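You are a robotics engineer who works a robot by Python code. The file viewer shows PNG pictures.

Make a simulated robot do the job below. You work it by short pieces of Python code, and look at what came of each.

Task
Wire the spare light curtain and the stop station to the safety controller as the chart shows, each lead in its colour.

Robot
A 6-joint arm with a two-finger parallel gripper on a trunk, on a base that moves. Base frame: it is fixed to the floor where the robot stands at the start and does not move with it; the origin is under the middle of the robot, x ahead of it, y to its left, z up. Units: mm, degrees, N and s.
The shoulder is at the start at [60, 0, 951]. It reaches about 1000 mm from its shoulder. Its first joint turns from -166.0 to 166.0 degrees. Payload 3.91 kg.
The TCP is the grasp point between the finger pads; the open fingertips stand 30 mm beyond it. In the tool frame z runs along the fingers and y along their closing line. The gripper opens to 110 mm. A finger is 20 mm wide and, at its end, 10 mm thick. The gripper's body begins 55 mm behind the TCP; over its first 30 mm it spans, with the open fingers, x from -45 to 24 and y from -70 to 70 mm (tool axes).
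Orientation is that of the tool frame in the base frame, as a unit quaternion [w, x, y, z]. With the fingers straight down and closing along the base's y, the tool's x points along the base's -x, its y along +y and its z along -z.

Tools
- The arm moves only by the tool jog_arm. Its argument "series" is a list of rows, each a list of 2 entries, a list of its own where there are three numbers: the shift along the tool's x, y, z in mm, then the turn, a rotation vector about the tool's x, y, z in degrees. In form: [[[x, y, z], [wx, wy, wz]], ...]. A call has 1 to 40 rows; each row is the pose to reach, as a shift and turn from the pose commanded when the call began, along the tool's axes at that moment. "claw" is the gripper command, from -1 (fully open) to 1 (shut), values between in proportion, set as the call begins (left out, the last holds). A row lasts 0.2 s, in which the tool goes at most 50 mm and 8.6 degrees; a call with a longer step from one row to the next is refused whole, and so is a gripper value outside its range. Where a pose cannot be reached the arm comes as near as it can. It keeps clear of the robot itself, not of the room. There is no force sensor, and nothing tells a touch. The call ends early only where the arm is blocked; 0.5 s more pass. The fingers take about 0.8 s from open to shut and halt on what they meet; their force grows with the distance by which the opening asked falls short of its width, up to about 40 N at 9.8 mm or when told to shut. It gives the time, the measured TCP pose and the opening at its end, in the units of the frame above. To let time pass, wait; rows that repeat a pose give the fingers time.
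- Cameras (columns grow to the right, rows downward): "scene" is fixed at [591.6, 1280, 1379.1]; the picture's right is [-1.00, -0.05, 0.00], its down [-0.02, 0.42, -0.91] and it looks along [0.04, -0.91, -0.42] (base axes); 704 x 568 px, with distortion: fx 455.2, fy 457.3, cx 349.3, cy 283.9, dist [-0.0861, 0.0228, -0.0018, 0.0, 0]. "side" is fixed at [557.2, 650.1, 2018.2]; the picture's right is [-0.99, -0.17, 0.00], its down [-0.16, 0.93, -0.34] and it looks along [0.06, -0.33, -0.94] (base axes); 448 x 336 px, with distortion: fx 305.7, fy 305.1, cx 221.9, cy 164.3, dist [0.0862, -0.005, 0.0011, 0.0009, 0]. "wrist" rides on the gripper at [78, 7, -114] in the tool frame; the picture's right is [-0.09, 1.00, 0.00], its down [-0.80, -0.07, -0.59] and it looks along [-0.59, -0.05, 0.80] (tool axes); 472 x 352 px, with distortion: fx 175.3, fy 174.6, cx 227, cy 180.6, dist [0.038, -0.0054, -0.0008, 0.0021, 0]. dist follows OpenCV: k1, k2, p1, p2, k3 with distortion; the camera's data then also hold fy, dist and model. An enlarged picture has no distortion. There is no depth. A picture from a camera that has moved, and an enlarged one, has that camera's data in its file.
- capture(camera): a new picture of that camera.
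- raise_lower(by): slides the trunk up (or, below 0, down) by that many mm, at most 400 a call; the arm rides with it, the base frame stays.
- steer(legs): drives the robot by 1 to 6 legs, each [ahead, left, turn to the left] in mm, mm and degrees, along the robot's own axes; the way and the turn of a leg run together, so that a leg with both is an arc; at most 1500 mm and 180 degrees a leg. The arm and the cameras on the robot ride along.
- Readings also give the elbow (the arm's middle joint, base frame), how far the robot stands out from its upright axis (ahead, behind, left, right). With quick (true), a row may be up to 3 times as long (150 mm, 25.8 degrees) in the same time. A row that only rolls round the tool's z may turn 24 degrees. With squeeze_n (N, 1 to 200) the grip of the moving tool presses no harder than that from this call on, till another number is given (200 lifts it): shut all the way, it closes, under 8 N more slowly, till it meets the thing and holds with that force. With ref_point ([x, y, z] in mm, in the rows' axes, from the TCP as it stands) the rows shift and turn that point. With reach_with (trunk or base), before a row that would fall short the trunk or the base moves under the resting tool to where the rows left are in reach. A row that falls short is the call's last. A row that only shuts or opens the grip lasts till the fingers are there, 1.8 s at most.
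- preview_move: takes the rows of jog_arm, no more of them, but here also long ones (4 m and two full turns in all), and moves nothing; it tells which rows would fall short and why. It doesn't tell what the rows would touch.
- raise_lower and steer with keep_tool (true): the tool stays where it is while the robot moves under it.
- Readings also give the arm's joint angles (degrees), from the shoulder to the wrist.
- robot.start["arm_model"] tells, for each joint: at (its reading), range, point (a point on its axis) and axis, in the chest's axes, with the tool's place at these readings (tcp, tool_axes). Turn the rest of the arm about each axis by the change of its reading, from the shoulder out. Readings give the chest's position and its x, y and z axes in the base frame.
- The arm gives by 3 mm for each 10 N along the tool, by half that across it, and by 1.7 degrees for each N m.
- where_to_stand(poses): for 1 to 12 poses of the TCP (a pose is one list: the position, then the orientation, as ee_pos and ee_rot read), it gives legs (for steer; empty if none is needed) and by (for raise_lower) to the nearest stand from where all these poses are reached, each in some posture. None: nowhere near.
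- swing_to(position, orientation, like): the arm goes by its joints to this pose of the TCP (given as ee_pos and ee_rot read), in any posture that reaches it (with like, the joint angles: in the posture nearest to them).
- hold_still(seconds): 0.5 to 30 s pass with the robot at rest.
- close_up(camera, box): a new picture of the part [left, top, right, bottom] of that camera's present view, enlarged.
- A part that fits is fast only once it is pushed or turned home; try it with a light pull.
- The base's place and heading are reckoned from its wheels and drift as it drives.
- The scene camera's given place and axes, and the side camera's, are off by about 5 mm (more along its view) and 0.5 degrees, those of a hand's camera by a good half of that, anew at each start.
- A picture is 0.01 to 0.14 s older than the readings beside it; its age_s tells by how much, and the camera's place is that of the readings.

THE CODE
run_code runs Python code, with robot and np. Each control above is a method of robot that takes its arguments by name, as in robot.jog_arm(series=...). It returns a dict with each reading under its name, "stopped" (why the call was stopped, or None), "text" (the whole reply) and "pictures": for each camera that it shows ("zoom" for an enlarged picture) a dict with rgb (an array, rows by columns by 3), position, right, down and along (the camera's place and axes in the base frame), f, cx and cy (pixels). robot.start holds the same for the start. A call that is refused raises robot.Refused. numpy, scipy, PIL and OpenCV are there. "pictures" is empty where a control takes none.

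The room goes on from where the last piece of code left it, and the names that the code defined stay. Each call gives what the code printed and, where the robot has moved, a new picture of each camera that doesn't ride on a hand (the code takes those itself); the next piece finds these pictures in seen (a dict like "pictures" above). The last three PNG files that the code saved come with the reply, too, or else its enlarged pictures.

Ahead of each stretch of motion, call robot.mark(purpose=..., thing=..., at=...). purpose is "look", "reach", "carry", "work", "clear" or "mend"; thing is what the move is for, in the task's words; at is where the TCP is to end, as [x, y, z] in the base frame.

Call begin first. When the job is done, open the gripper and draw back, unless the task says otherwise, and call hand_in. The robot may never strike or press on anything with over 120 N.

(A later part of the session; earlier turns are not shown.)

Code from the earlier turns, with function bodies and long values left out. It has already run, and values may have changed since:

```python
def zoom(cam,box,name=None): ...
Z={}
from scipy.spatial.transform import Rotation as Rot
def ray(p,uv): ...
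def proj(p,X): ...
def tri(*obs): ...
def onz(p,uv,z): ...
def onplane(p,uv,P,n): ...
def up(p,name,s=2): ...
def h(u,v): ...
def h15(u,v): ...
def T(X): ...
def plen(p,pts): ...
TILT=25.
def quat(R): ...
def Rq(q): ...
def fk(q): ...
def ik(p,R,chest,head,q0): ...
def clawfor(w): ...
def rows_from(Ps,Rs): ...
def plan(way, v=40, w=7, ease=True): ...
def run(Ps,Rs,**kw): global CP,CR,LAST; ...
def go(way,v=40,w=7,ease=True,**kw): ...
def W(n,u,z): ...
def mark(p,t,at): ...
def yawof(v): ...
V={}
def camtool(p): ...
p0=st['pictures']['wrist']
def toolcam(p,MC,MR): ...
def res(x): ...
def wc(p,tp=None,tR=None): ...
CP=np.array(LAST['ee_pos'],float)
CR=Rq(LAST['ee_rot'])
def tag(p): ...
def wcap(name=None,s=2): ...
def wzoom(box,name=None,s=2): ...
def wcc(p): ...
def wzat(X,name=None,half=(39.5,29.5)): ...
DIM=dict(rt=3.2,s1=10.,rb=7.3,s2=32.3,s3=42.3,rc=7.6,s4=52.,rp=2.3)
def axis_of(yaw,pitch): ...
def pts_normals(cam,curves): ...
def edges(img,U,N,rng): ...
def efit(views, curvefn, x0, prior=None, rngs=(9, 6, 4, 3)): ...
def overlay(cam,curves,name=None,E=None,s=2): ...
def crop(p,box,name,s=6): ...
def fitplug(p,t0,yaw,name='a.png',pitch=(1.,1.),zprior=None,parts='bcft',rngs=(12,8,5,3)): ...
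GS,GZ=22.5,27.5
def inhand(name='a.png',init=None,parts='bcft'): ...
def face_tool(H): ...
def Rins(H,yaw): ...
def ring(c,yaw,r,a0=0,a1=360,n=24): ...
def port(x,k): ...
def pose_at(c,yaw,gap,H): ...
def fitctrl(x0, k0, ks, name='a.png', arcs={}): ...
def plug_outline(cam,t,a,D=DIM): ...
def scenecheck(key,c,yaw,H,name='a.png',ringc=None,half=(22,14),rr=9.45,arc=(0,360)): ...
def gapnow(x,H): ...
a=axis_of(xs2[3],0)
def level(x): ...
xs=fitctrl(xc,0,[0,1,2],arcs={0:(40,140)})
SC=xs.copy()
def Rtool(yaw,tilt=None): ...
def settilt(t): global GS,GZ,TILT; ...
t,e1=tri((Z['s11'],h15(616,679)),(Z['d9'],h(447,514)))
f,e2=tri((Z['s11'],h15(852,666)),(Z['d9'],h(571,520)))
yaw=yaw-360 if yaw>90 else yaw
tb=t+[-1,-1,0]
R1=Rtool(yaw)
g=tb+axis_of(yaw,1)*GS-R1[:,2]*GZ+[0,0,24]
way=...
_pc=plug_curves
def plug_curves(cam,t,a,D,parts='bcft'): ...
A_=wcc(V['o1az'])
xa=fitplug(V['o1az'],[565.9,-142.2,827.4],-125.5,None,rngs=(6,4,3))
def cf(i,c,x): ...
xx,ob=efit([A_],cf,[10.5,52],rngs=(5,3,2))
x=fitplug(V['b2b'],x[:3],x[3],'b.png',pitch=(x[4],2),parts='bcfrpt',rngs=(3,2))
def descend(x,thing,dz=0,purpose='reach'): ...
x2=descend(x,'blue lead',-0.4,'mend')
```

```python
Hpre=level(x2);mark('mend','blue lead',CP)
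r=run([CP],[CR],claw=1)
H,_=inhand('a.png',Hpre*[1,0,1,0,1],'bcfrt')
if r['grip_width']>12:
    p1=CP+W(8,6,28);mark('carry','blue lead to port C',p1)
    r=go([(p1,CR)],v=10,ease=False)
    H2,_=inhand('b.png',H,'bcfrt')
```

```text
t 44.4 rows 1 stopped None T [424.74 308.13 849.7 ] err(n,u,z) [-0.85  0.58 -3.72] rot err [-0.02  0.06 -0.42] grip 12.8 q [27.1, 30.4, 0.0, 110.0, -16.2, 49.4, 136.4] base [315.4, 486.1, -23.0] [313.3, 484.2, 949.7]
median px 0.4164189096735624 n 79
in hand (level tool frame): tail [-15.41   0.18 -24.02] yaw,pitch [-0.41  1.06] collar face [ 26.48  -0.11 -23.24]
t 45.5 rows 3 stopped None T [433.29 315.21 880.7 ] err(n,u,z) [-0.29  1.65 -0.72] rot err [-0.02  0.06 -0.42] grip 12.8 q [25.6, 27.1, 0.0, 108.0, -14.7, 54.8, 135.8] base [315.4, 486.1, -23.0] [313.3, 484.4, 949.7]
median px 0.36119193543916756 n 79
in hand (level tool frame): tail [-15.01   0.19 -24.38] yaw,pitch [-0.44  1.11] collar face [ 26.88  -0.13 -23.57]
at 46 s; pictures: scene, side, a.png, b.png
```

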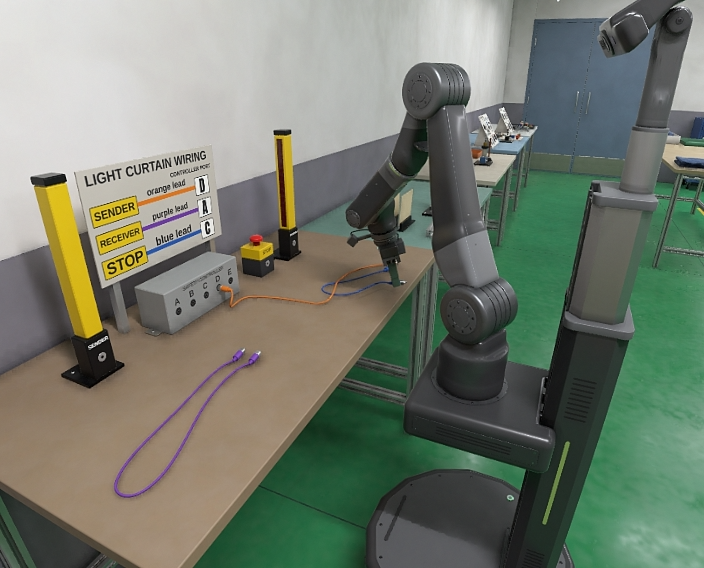

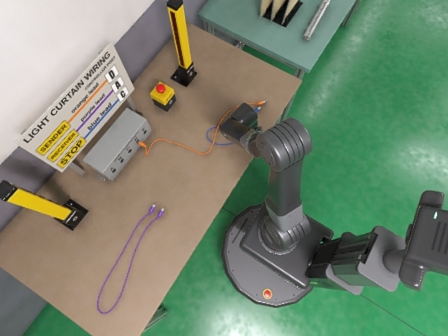

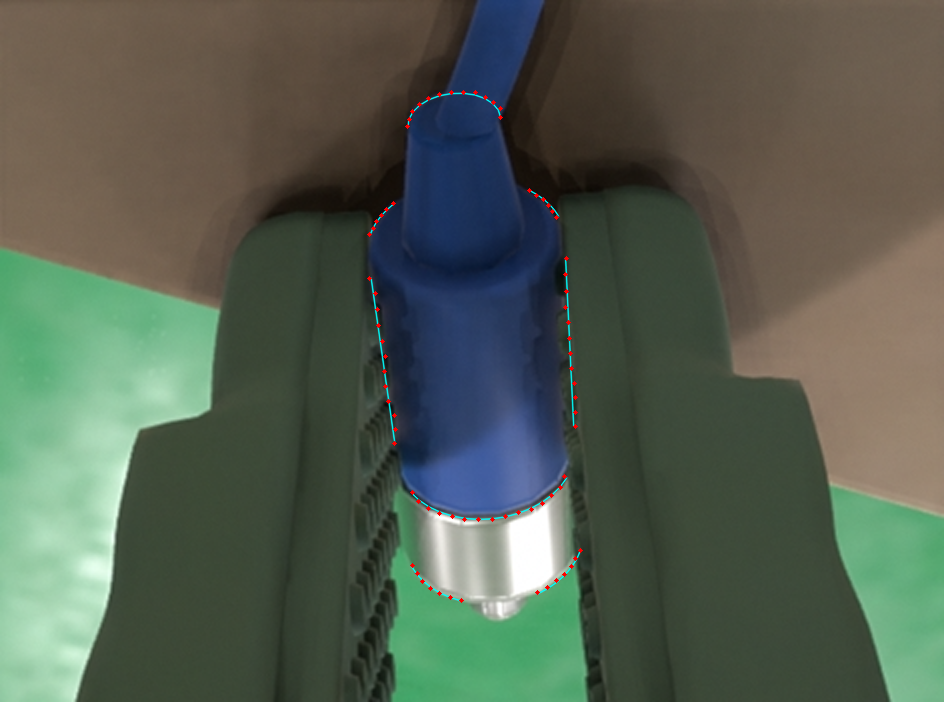

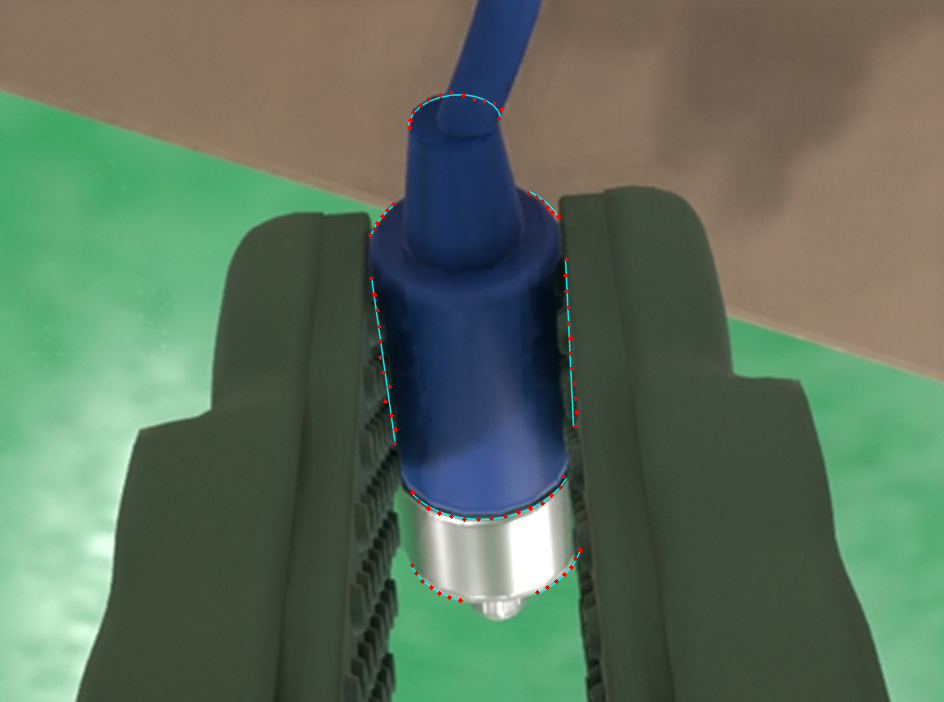

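```python
H=np.array([-14.6,0.1,-25.0,-0.2,1.4])
g,Rn=pose_at(SC[:3],-23.1,17,H);print(T(g))
mark('carry','blue lead to port C',g)
way=[(W(490,400,900),Rtool(-140)),(W(610,545,903),Rtool(-75)),(g-a*55+[0,0,3],Rtool(-30,TILT-1)),(g,Rn)]
r=go(way,v=30,w=7.5)
xs=fitctrl(SC,0,[0,1,2],arcs={0:(50,130)});print(xs,T(xs[:3]));gapnow(xs,H)
H2,_=inhand('b.png',H,'bcfrt')
scenecheck('C',xs[:3],xs[3],H,name='c.png',arc=(-100,100))
```

```text
[797.08 612.73 894.86]
t 51.3 rows 24 stopped None T [796.01 614.87 893.7 ] err(n,u,z) [-1.07  2.14 -1.16] rot err [ 0.13 -0.03 -0.11] grip 12.8 q [-12.1, 45.5, 0.0, 69.7, -3.8, 51.5, 14.0] base [315.4, 486.1, -23.0] [314.0, 484.3, 951.2]
median px 0.0231456994136092 n 73
[1010.55  247.67  870.65  -22.99    0.22] [840.97 612.64 870.65]
socket from collar face (ahead,left,up) [17.2   0.54  0.43]
median px 0.35333997284515445 n 79
in hand (level tool frame): tail [-13.88   0.2  -26.16] yaw,pitch [-0.76  2.58] collar face [ 27.97  -0.35 -24.28]
median px 0.005743893516680725 n 24
at 54 s; pictures: scene, side, a.png, b.png, c.png
```

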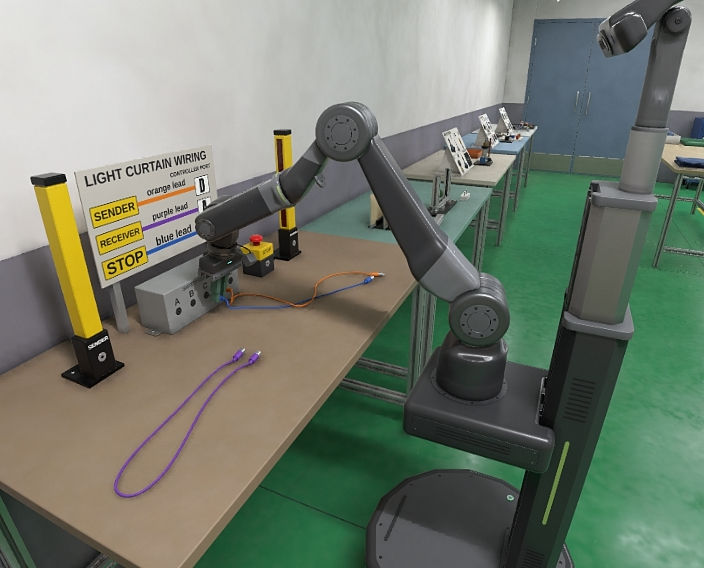

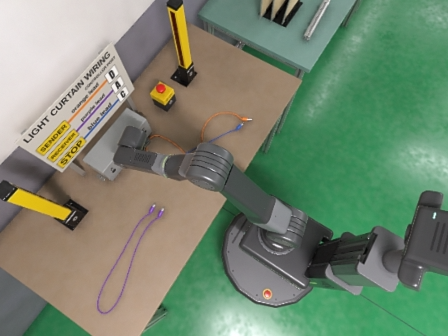

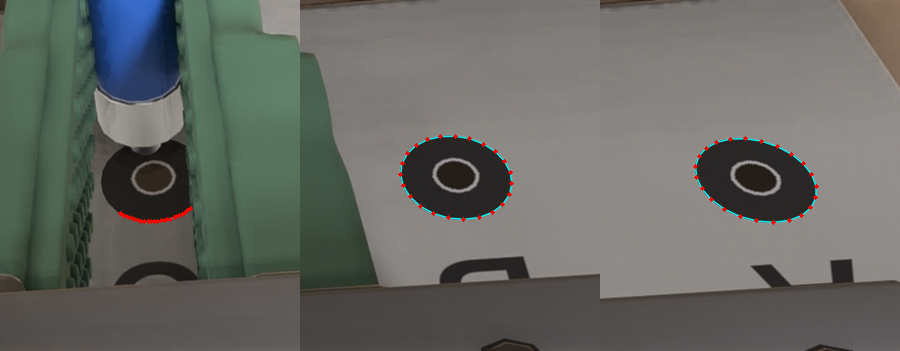

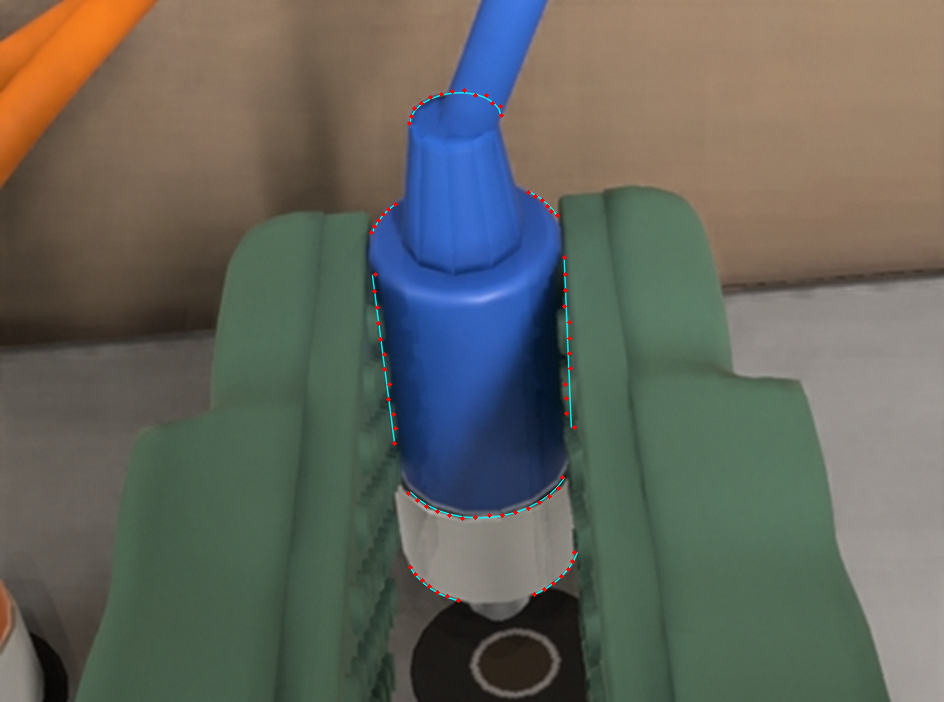

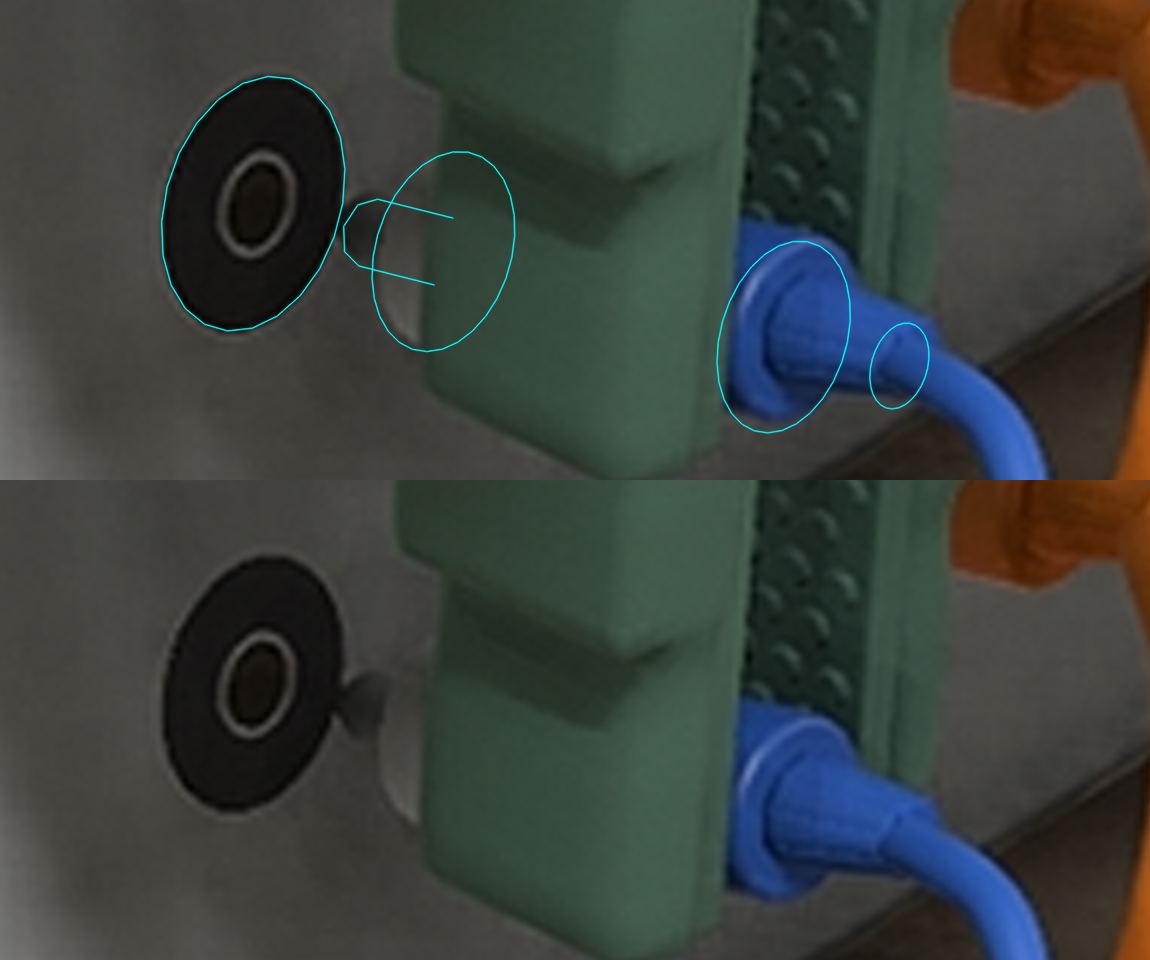

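```python
SC=xs.copy();a=axis_of(xs[3],0);Rz=Rot.from_euler('z',xs[3],degrees=True)
d=gapnow(xs,H)
p1=CP+Rz.apply([4,d[1],0]);p2=p1+a*(d[0]-4-5)
mark('work','blue lead into port C',p2+a*9)
r=run([p1,p1+(p2-p1)*.4,p1+(p2-p1)*.75,p2],[CR]*4)
xs3=fitctrl(xs,0,[1,2],name=None);d=gapnow(xs3,H)
if d[0]<8.3:
    p1=CP+a*(d[0]+2.8)
    r=run([CP+(p1-CP)*k for k in (.4,.75,1)],[CR]*3)
    xs4=fitctrl(xs3+np.r_[a*2.5,0,0],0,[1,2],name=None);gapnow(xs4,H);print('lag',(xs4[:3]-SC[:3])@a)
V['Cd']=wzat(CP+CR@np.array([-8,0,GZ]),'b.png')
```

```text
socket from collar face (ahead,left,up) [17.2   0.54  0.43]
t 54.8 rows 4 stopped None T [806.89 615.22 893.9 ] err(n,u,z) [-2.39  2.11 -0.96] rot err [0.1  0.33 0.01] grip 12.8 q [-11.9, 46.9, 0.0, 66.8, -3.5, 53.2, 13.5] base [315.4, 486.2, -23.0] [313.6, 484.6, 951.2]
median px 0.02935084615955216 n 49
socket from collar face (ahead,left,up) [ 6.5  -0.06 -0.35]
t 56.1 rows 3 stopped None T [812.67 614.57 894.5 ] err(n,u,z) [-5.91  1.57 -0.36] rot err [ 0.16  0.68 -0.14] grip 12.8 q [-11.8, 47.9, 0.0, 64.9, -3.4, 54.6, 13.3] base [315.3, 486.1, -23.0] [311.7, 485.6, 951.0]
median px 0.23816471503066614 n 49
socket from collar face (ahead,left,up) [ 0.66  0.05 -0.66]
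lag 4.953643201198994
at 57 s; pictures: scene, side, b.png
```

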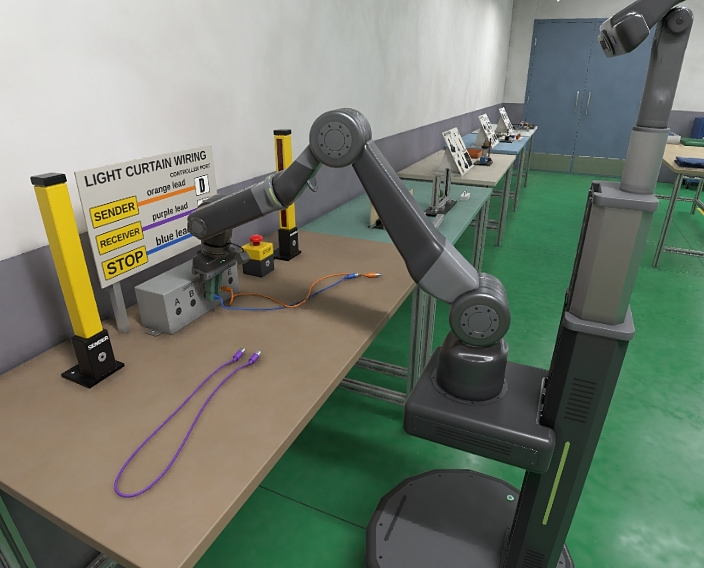

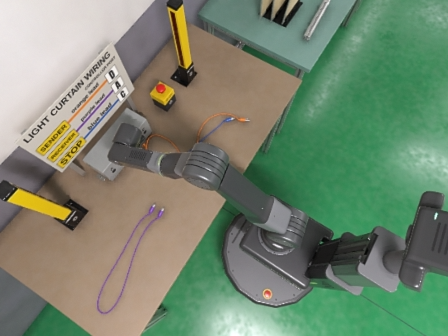

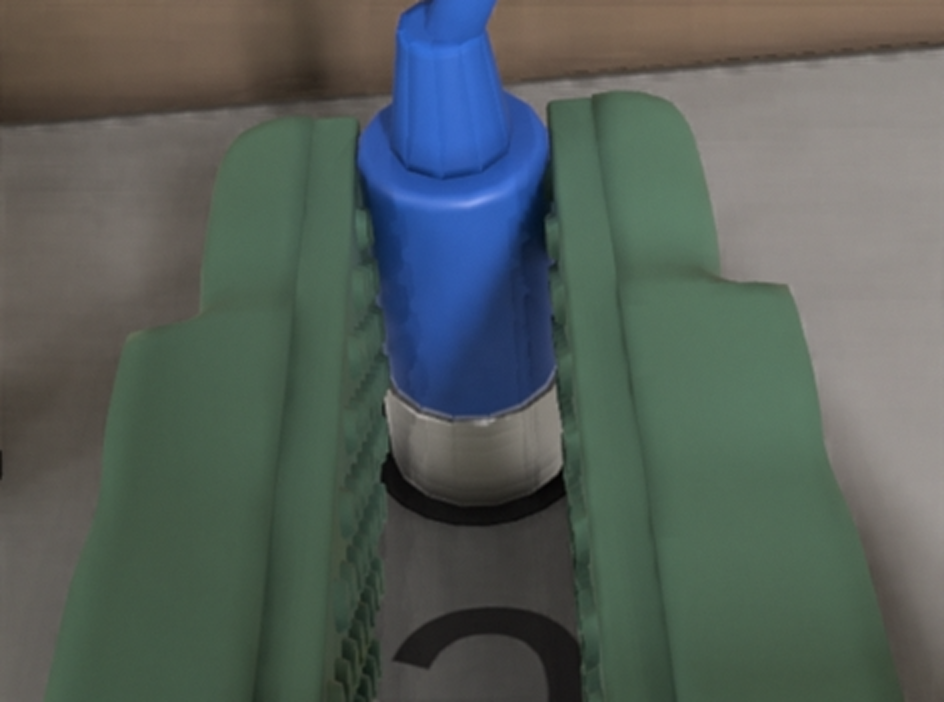

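```python
p1=CP-a*7.0
mark('work','blue lead in port C: light pull',p1)
r=run([CP+(p1-CP)*k for k in (.5,.85,1)],[CR]*3)
xs5=fitctrl(xs4-np.r_[a*7,0,0],0,[1,2],name=None);gapnow(xs5,H);print('lag',(xs5[:3]-SC[:3])@a)
V['Ce']=wzat(CP+CR@np.array([-8,0,GZ]),'b.png')
Z['d10']=zoom('side',[188,95,262,151]);up(Z['d10'],'a.png')
Z['s13']=zoom('scene',[280,240,397,334]);up(Z['s13'],'c.png',1.5)
```

```text
t 57.6 rows 3 stopped None T [812.26 614.51 894.  ] err(n,u,z) [ 0.68  1.42 -0.86] rot err [ 0.12 -0.14  0.  ] grip 12.8 q [-11.9, 47.2, 0.0, 66.2, -3.6, 53.0, 13.6] base [315.7, 486.0, -23.0] [315.5, 484.4, 951.3]
median px 0.22996625012924649 n 49
socket from collar face (ahead,left,up) [-0.04 -0.13  0.07]
lag -2.748539613430122
at 59 s; pictures: scene, side, b.png, a.png, c.png
```

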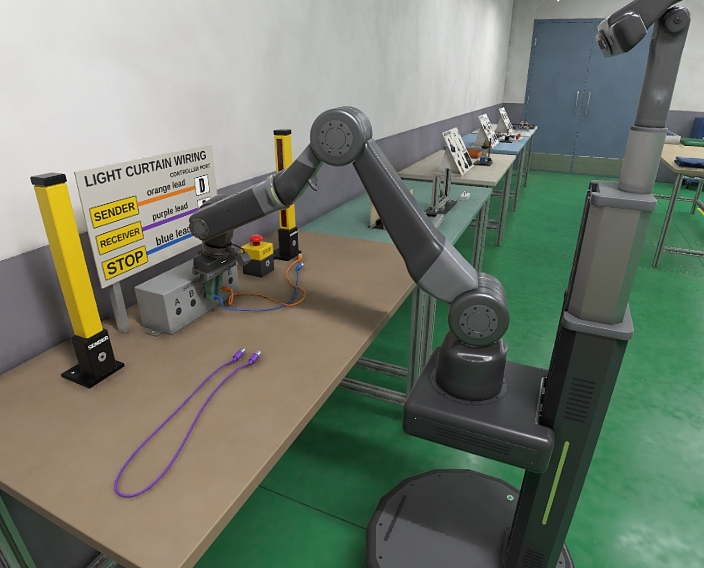

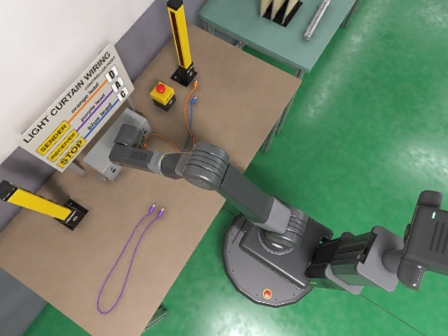

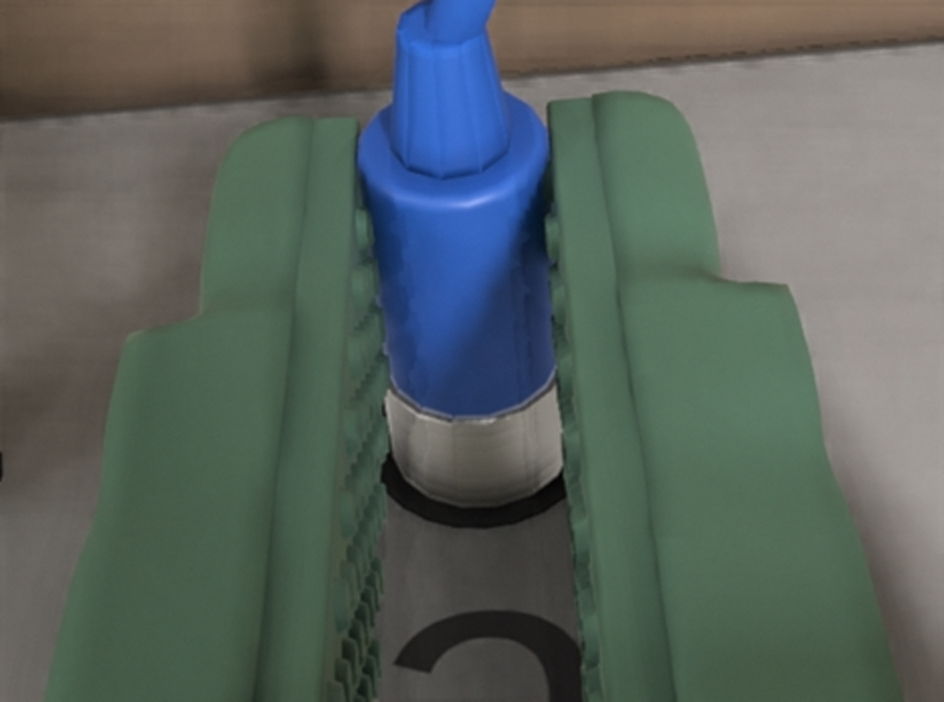

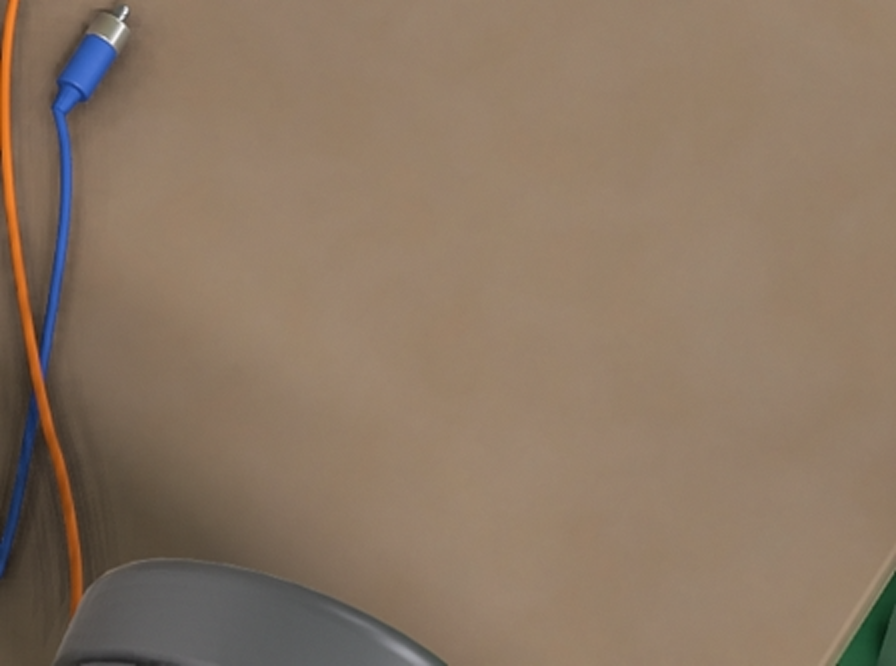

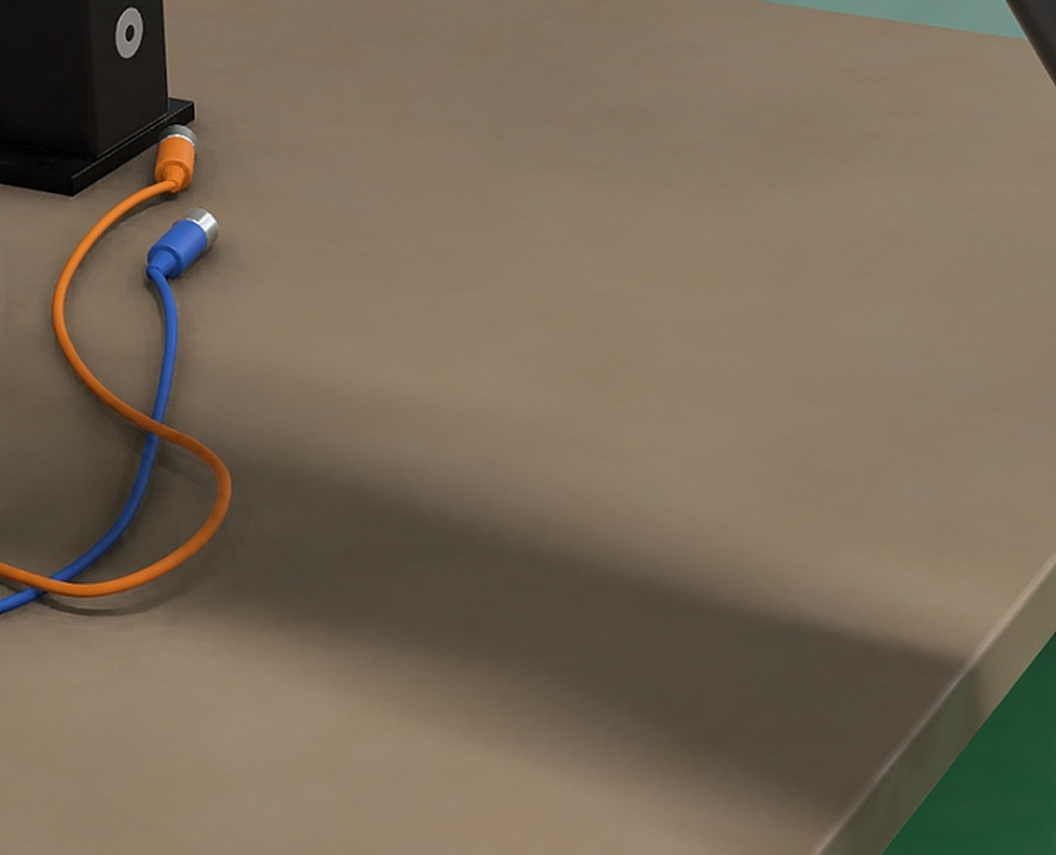

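```python
Z['d11']=zoom('side',[150,62,224,118]);up(Z['d11'],'a.png')
Z['s14']=zoom('scene',[210,228,327,322]);up(Z['s14'],'c.png',1.5)
Z['d12']=zoom('side',[125,65,235,175]);up(Z['d12'],'b.png')
```

```text
at 63 s; pictures: a.png, c.png, b.png
```

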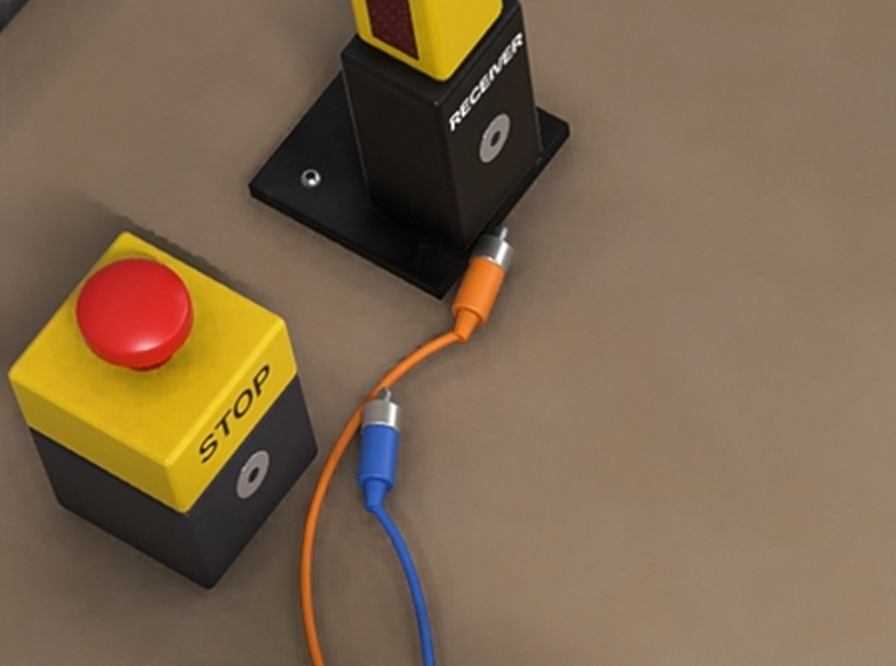

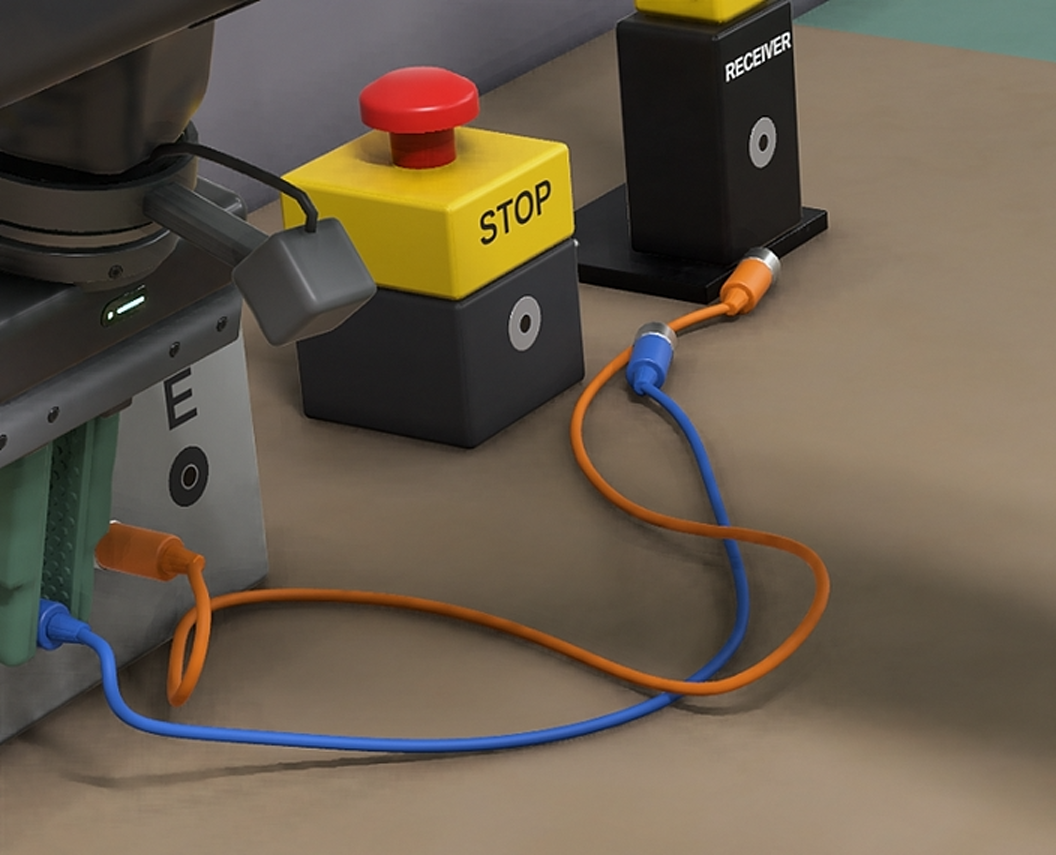

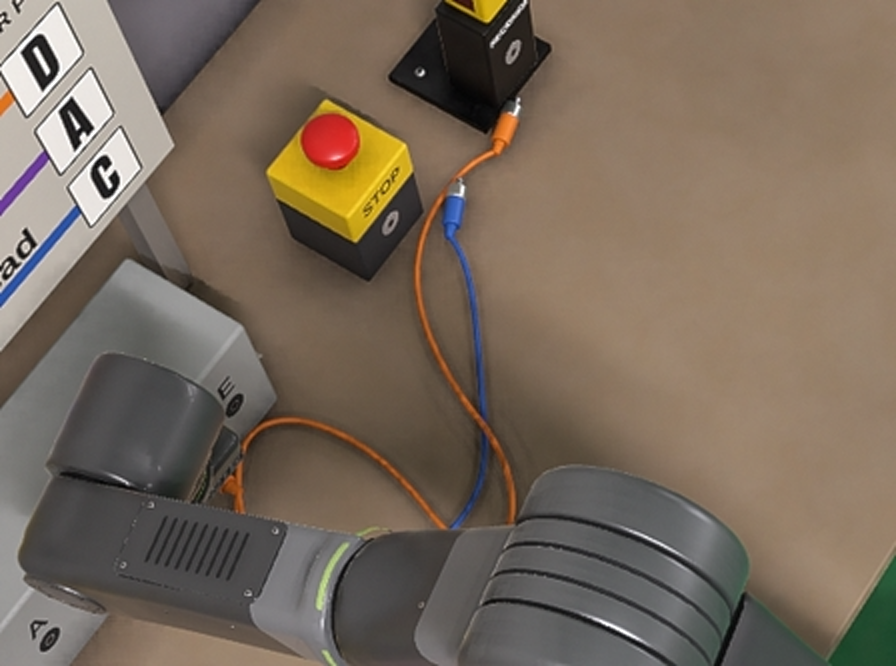

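```python
Z['d13']=zoom('side',[150,62,224,118]);up(Z['d13'],'a.png')
Z['s15']=zoom('scene',[210,228,327,322]);up(Z['s15'],'c.png',1.5)
```

```text
at 63 s; pictures: a.png, c.png
```

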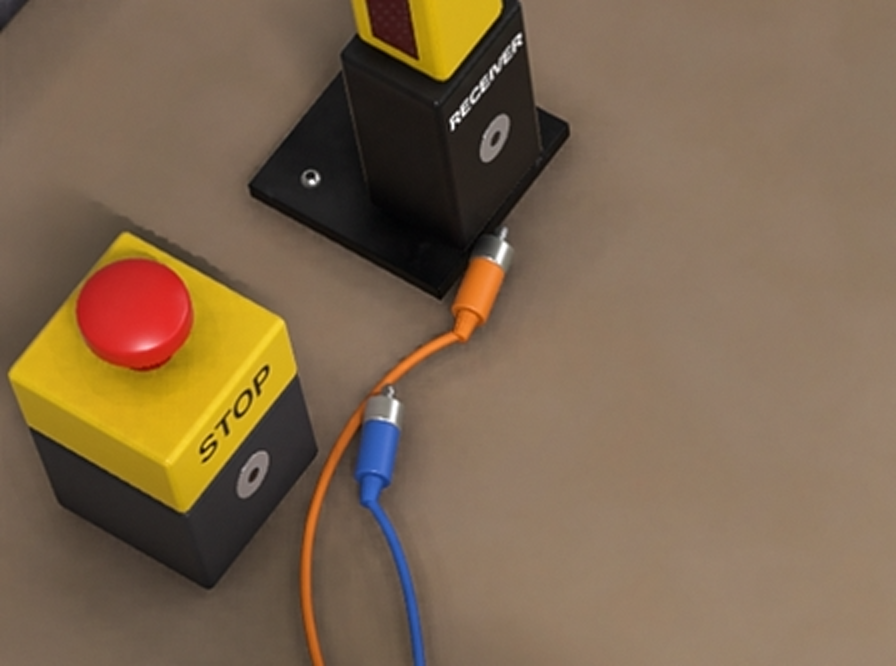

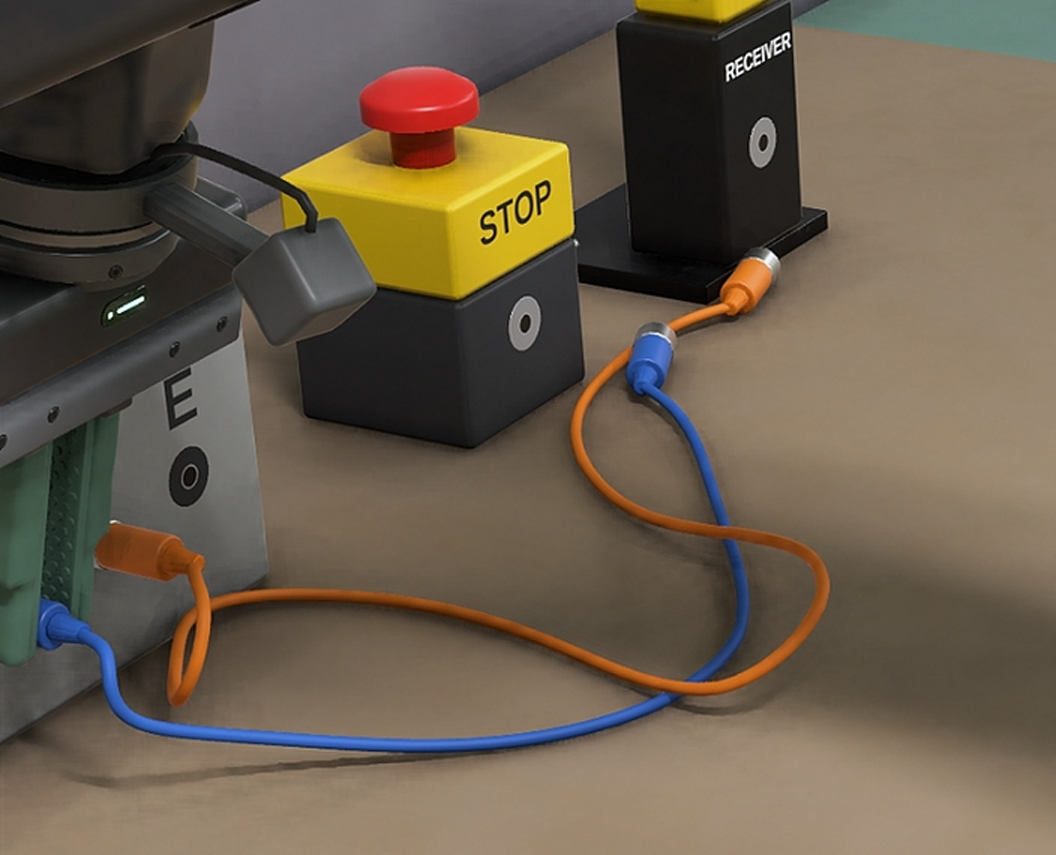

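```python
sd13,s15=Z['d13'],Z['s15']
tb,e=tri((s15,h15(642,387)),(sd13,h(368,503)));print('blue tail',tb,T(tb),e)
# side rays, moved by the same offset as at the tail
def side_on(uv,ref,refuv,z=None): return ref+onz(sd13,h(*uv),ref[2] if z is None else z)-onz(sd13,h(*refuv),ref[2])
fb=side_on((391,386),tb,(368,503));print('tip',T(fb),np.linalg.norm(fb-tb),yawof(fb-tb),yawof(fb-tb)+22.3)
to,e=tri((s15,h15(731,307)),(sd13,h(462,336)));fo=side_on((505,228),to,(462,336));print('orange',T(to),T(fo),yawof(fo-to)+22.3)
for uv in [(440,343),(410,362),(380,388),(350,425),(325,470),(310,530),(307,590),(318,660)]: print('orange cable',T(side_on(uv,tb,(368,503),818)))
for uv in [(390,535),(408,580),(420,660)]: print('blue cable',T(side_on(uv,tb,(368,503),818)))
for nm,a_,b_ in [('stop top near',(450,212),(166,465)),('stop top right',(568,143),(285,320)),('stop top left',(283,165),(10,374)),('button',(419,80),(132,306)),('recv block top near',(721,37),(440,103)),('recv post foot',(720,24),(443,80))]:
    print(nm,T(tri((s15,h15(*a_)),(sd13,h(*b_)))[0]))
p=Z['s0_grip']
for X in [(24,70,-55),(-24,70,-55),(24,-70,-55),(-24,-70,-55),(-45,20,-55),(-45,-20,-55),(10,65,30),(-10,65,30),(10,-55,30),(-10,-55,30)]: print(X,proj(p,p0['tp']+p0['tR']@np.array(X)))
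up(p,'a.png',1.5)
```

```text
blue tail [864.91 -20.52 820.98] [808.   309.24 820.98] [6.22, 6.22]
tip [829.26 263.05 820.98] 50.85327684707399 -87.59114252044938 -65.29114252044938
orange [819.6  230.64 820.57] [832.59 181.91 820.57] -75.0720110887352
orange cable [825.52 236.2  818.  ]
orange cable [830.48 249.16 818.  ]
orange cable [833.68 264.59 818.  ]
orange cable [834.14 283.88 818.  ]
orange cable [831.05 304.86 818.  ]
orange cable [821.16 328.9  818.  ]
orange cable [807.62 350.29 818.  ]
orange cable [787.52 372.09 818.  ]
blue cable [794.64 314.88 818.  ]
blue cable [778.23 327.03 818.  ]
blue cable [755.67 352.25 818.  ]
stop top near [840.4  367.74 900.92]
stop top right [838.66 298.67 903.2 ]
stop top left [905.21 370.16 908.14]
button [871.74 335.68 932.64]
recv block top near [838.77 198.46 912.09]
recv post foot [842.86 191.2  914.3 ]
(24, 70, -55) [481.92 261.89]
(-24, 70, -55) [345.28 260.71]
(24, -70, -55) [296.13 201.43]
(-24, -70, -55) [177.75 200.55]
(-45, 20, -55) [223.5  236.79]
(-45, -20, -55) [178.11 219.71]
(10, 65, 30) [374.41 488.32]
(-10, 65, 30) [320.12 487.62]
(10, -55, 30) [230.57 412.83]
(-10, -55, 30) [182.36 412.28]
at 63 s; pictures: a.png
```

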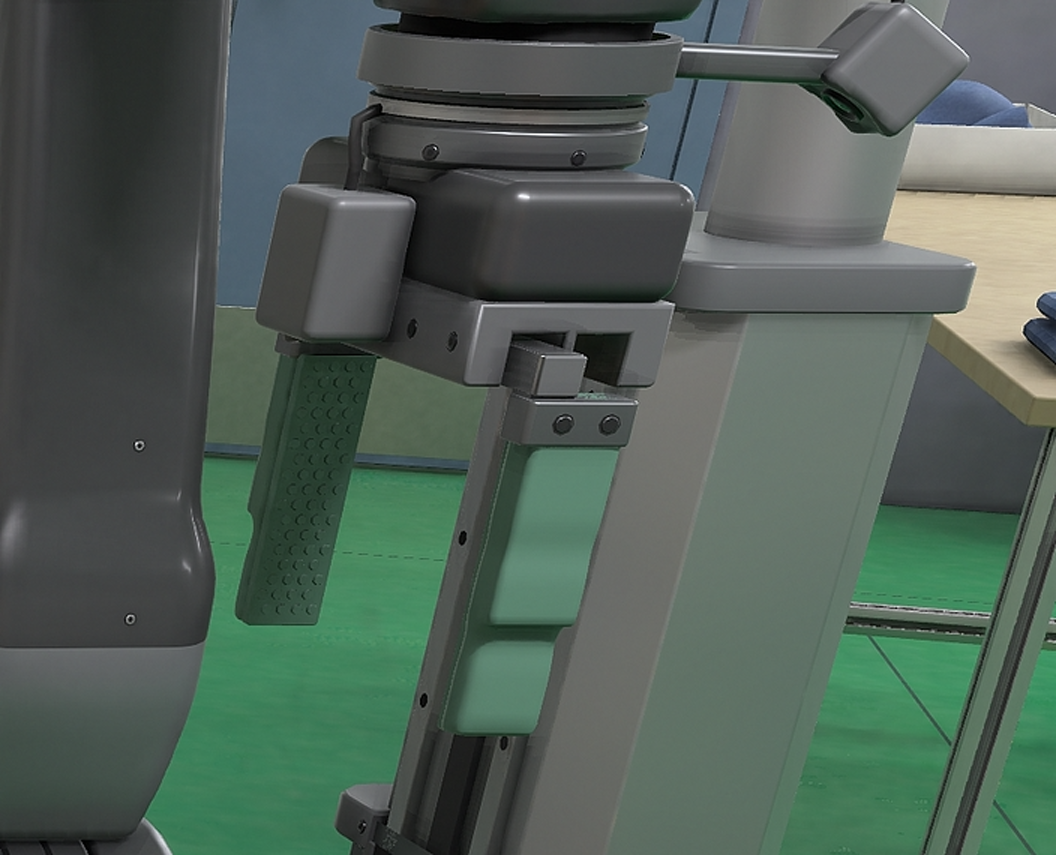

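```python
Z['d14']=zoom('side',[150,105,224,161]);up(Z['d14'],'b.png')
X,e=tri((s15,h15(727,533)),(Z['d12'],h(484,425)));print(X,T(X),e)
for uv in [(470,405),(497,450),(483,390),(485,460)]: print(uv,T(X+onz(Z['d12'],h(*uv),X[2])-onz(Z['d12'],h(484,425),X[2])))
Xc=X.copy();Xc[2]=821.5
R1=Rtool(-22.3-52,0);g=Xc+[0,0,30+35]
mark('clear','blue lead in port C',CP+a*2.5)
r=run([CP+a*2.5],[CR],claw=clawfor(28))
mark('mend','orange and blue leads, rolled against the devices',g)
way=[(CP+[0,0,35]-a*8,CR),(W(745,500,955),Rtool(-45,8)),(g+[0,0,22],Rtool(-71,1)),(g,R1)]
r=go(way,v=36,w=7.5)
V['xa']=wcap('a.png');V['xaz']=wzat(Xc,'c.png',(60,45))
```

```text
[807.01 130.58 836.33] [697.09 427.06 836.33] [7.82, 7.82]
(470, 405) [714.08 419.5  836.33]
(497, 450) [678.69 438.09 836.33]
(483, 390) [712.89 405.04 836.33]
(485, 460) [681.5  448.78 836.33]
t 64.0 rows 1 stopped None T [812.24 616.66 892.9 ] err(n,u,z) [-1.83  3.61 -1.96] rot err [ 0.41  0.15 -0.03] grip 28.2 q [-12.0, 47.5, 0.0, 65.9, -3.9, 53.3, 13.8] base [315.3, 486.2, -23.0] [314.7, 484.7, 950.3]
t 67.0 rows 12 stopped None T [696.49 427.7  883.9 ] err(n,u,z) [-0.59  0.64 -2.6 ] rot err [ 0.07  0.09 -0.15] grip 28.2 q [7.0, 41.8, 0.0, 76.4, 0.0, 61.8, 44.0] base [315.4, 486.1, -23.0] [314.3, 484.2, 950.3]
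at 67 s; pictures: scene, side, b.png, a.png, c.png
```

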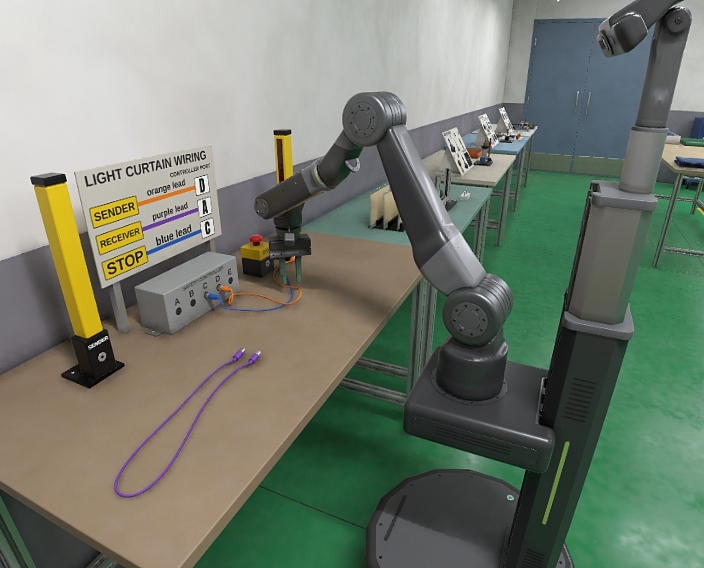

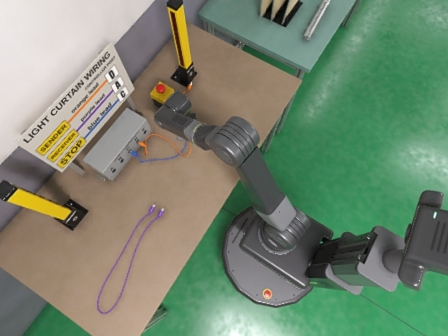

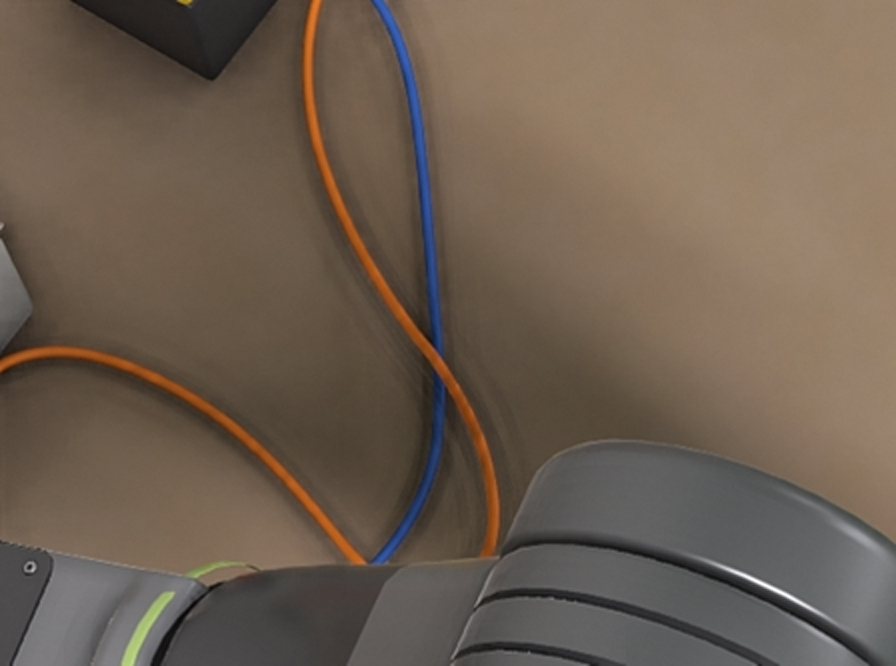

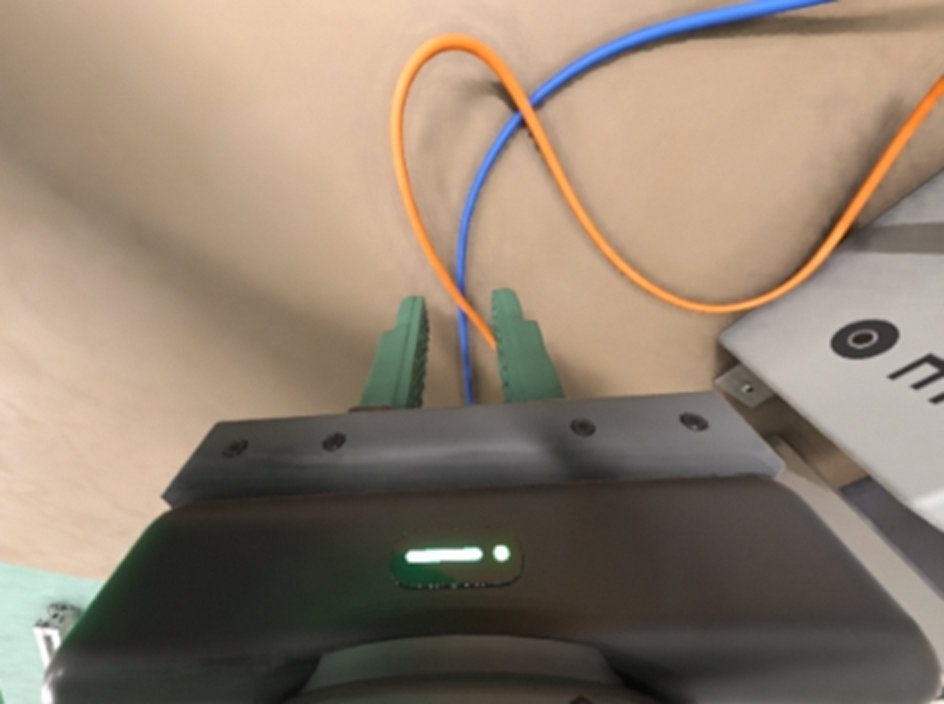

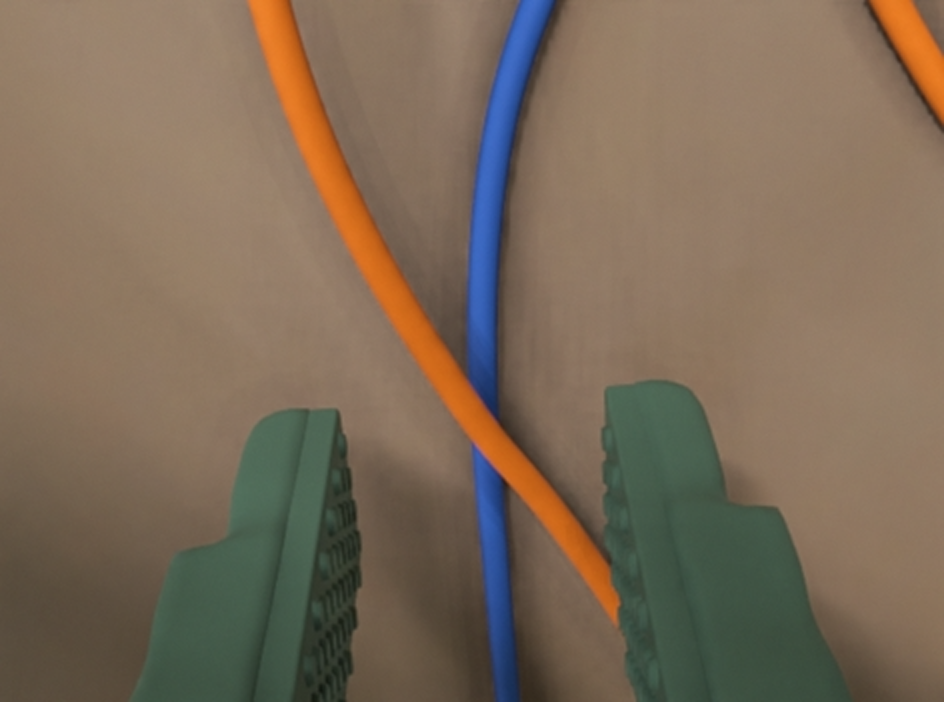

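```python
cam=wcc(V['xaz'])
print('blue');B=np.array([onz(cam,h(*uv),823) for uv in [(490,180),(483,290),(484,380),(490,500),(500,600),(506,690)]]);print((B-CP)@CR)
print('orange');O=np.array([onz(cam,h(*uv),z) for uv,z in [((330,170),846),((395,300),843),((440,370),841),((485,432),839),((540,500),836),((600,590),832)]]);print((O-CP)@CR)
```

```text
blue
[[ 23.49   3.82  63.5 ]
 [  9.23   1.78  63.5 ]
 [ -3.61   0.88  63.5 ]
 [-22.58   0.23  63.5 ]
 [-40.27   0.39  63.5 ]
 [-57.82   0.07  63.5 ]]
orange
[[ 33.28 -13.42  40.5 ]
 [ 16.77  -8.35  43.5 ]
 [  6.55  -4.05  45.5 ]
 [ -3.41   0.76  47.5 ]
 [-15.78   7.3   50.5 ]
 [-33.83  15.21  54.5 ]]
at 67 s; pictures: none, as the robot has not moved
```

```python
R1=Rtool(-74.3+11,0);g=CP+CR@np.array([-3.5,0.8,0]);g[2]=851.2
mark('mend','orange and blue leads: draw the plugs clear of the devices',g)
r=go([(g,R1)],v=14)
r=run([CP],[CR],claw=1)
wzat(CP+[0,0,-28],'a.png')
g2=W(580,490,856)
mark('mend','orange and blue leads: draw the plugs clear of the devices',g2)
r=go([(W(650,440,856),Rtool(-60,0)),(g2,Rtool(-56,0))],v=18)
Z['d15']=zoom('side',[135,70,255,180]);up(Z['d15'],'b.png')
Z['s16']=zoom('scene',[200,228,360,345]);up(Z['s16'],'c.png',1.5)
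```

```text
t 68.3 rows 5 stopped None T [699.23 426.56 849.5 ] err(n,u,z) [-0.64  1.76 -1.7 ] rot err [-0.12 -0.2  -0.21] grip 28.2 q [7.0, 44.8, 0.0, 77.7, 0.0, 57.2, 32.8] base [315.4, 486.1, -23.0] [314.6, 484.6, 950.6]
t 69.1 rows 1 stopped None T [699.29 426.69 850.2 ] err(n,u,z) [-0.59  1.89 -1.  ] rot err [-0.16 -0.04 -0.21] grip 2.9 q [7.1, 44.9, 0.0, 77.4, 0.0, 57.4, 32.8] base [315.4, 486.1, -23.0] [314.7, 484.6, 950.6]
t 71.6 rows 10 stopped None T [578.25 491.72 854.7 ] err(n,u,z) [-1.75  1.72 -1.3 ] rot err [-0.06 -0.36  0.1 ] grip 2.9 q [0.5, 31.7, 0.0, 101.4, -0.2, 46.6, 32.6] base [315.4, 486.1, -23.0] [314.4, 485.0, 950.6]
at 72 s; pictures: scene, side, a.png, b.png, c.png
```

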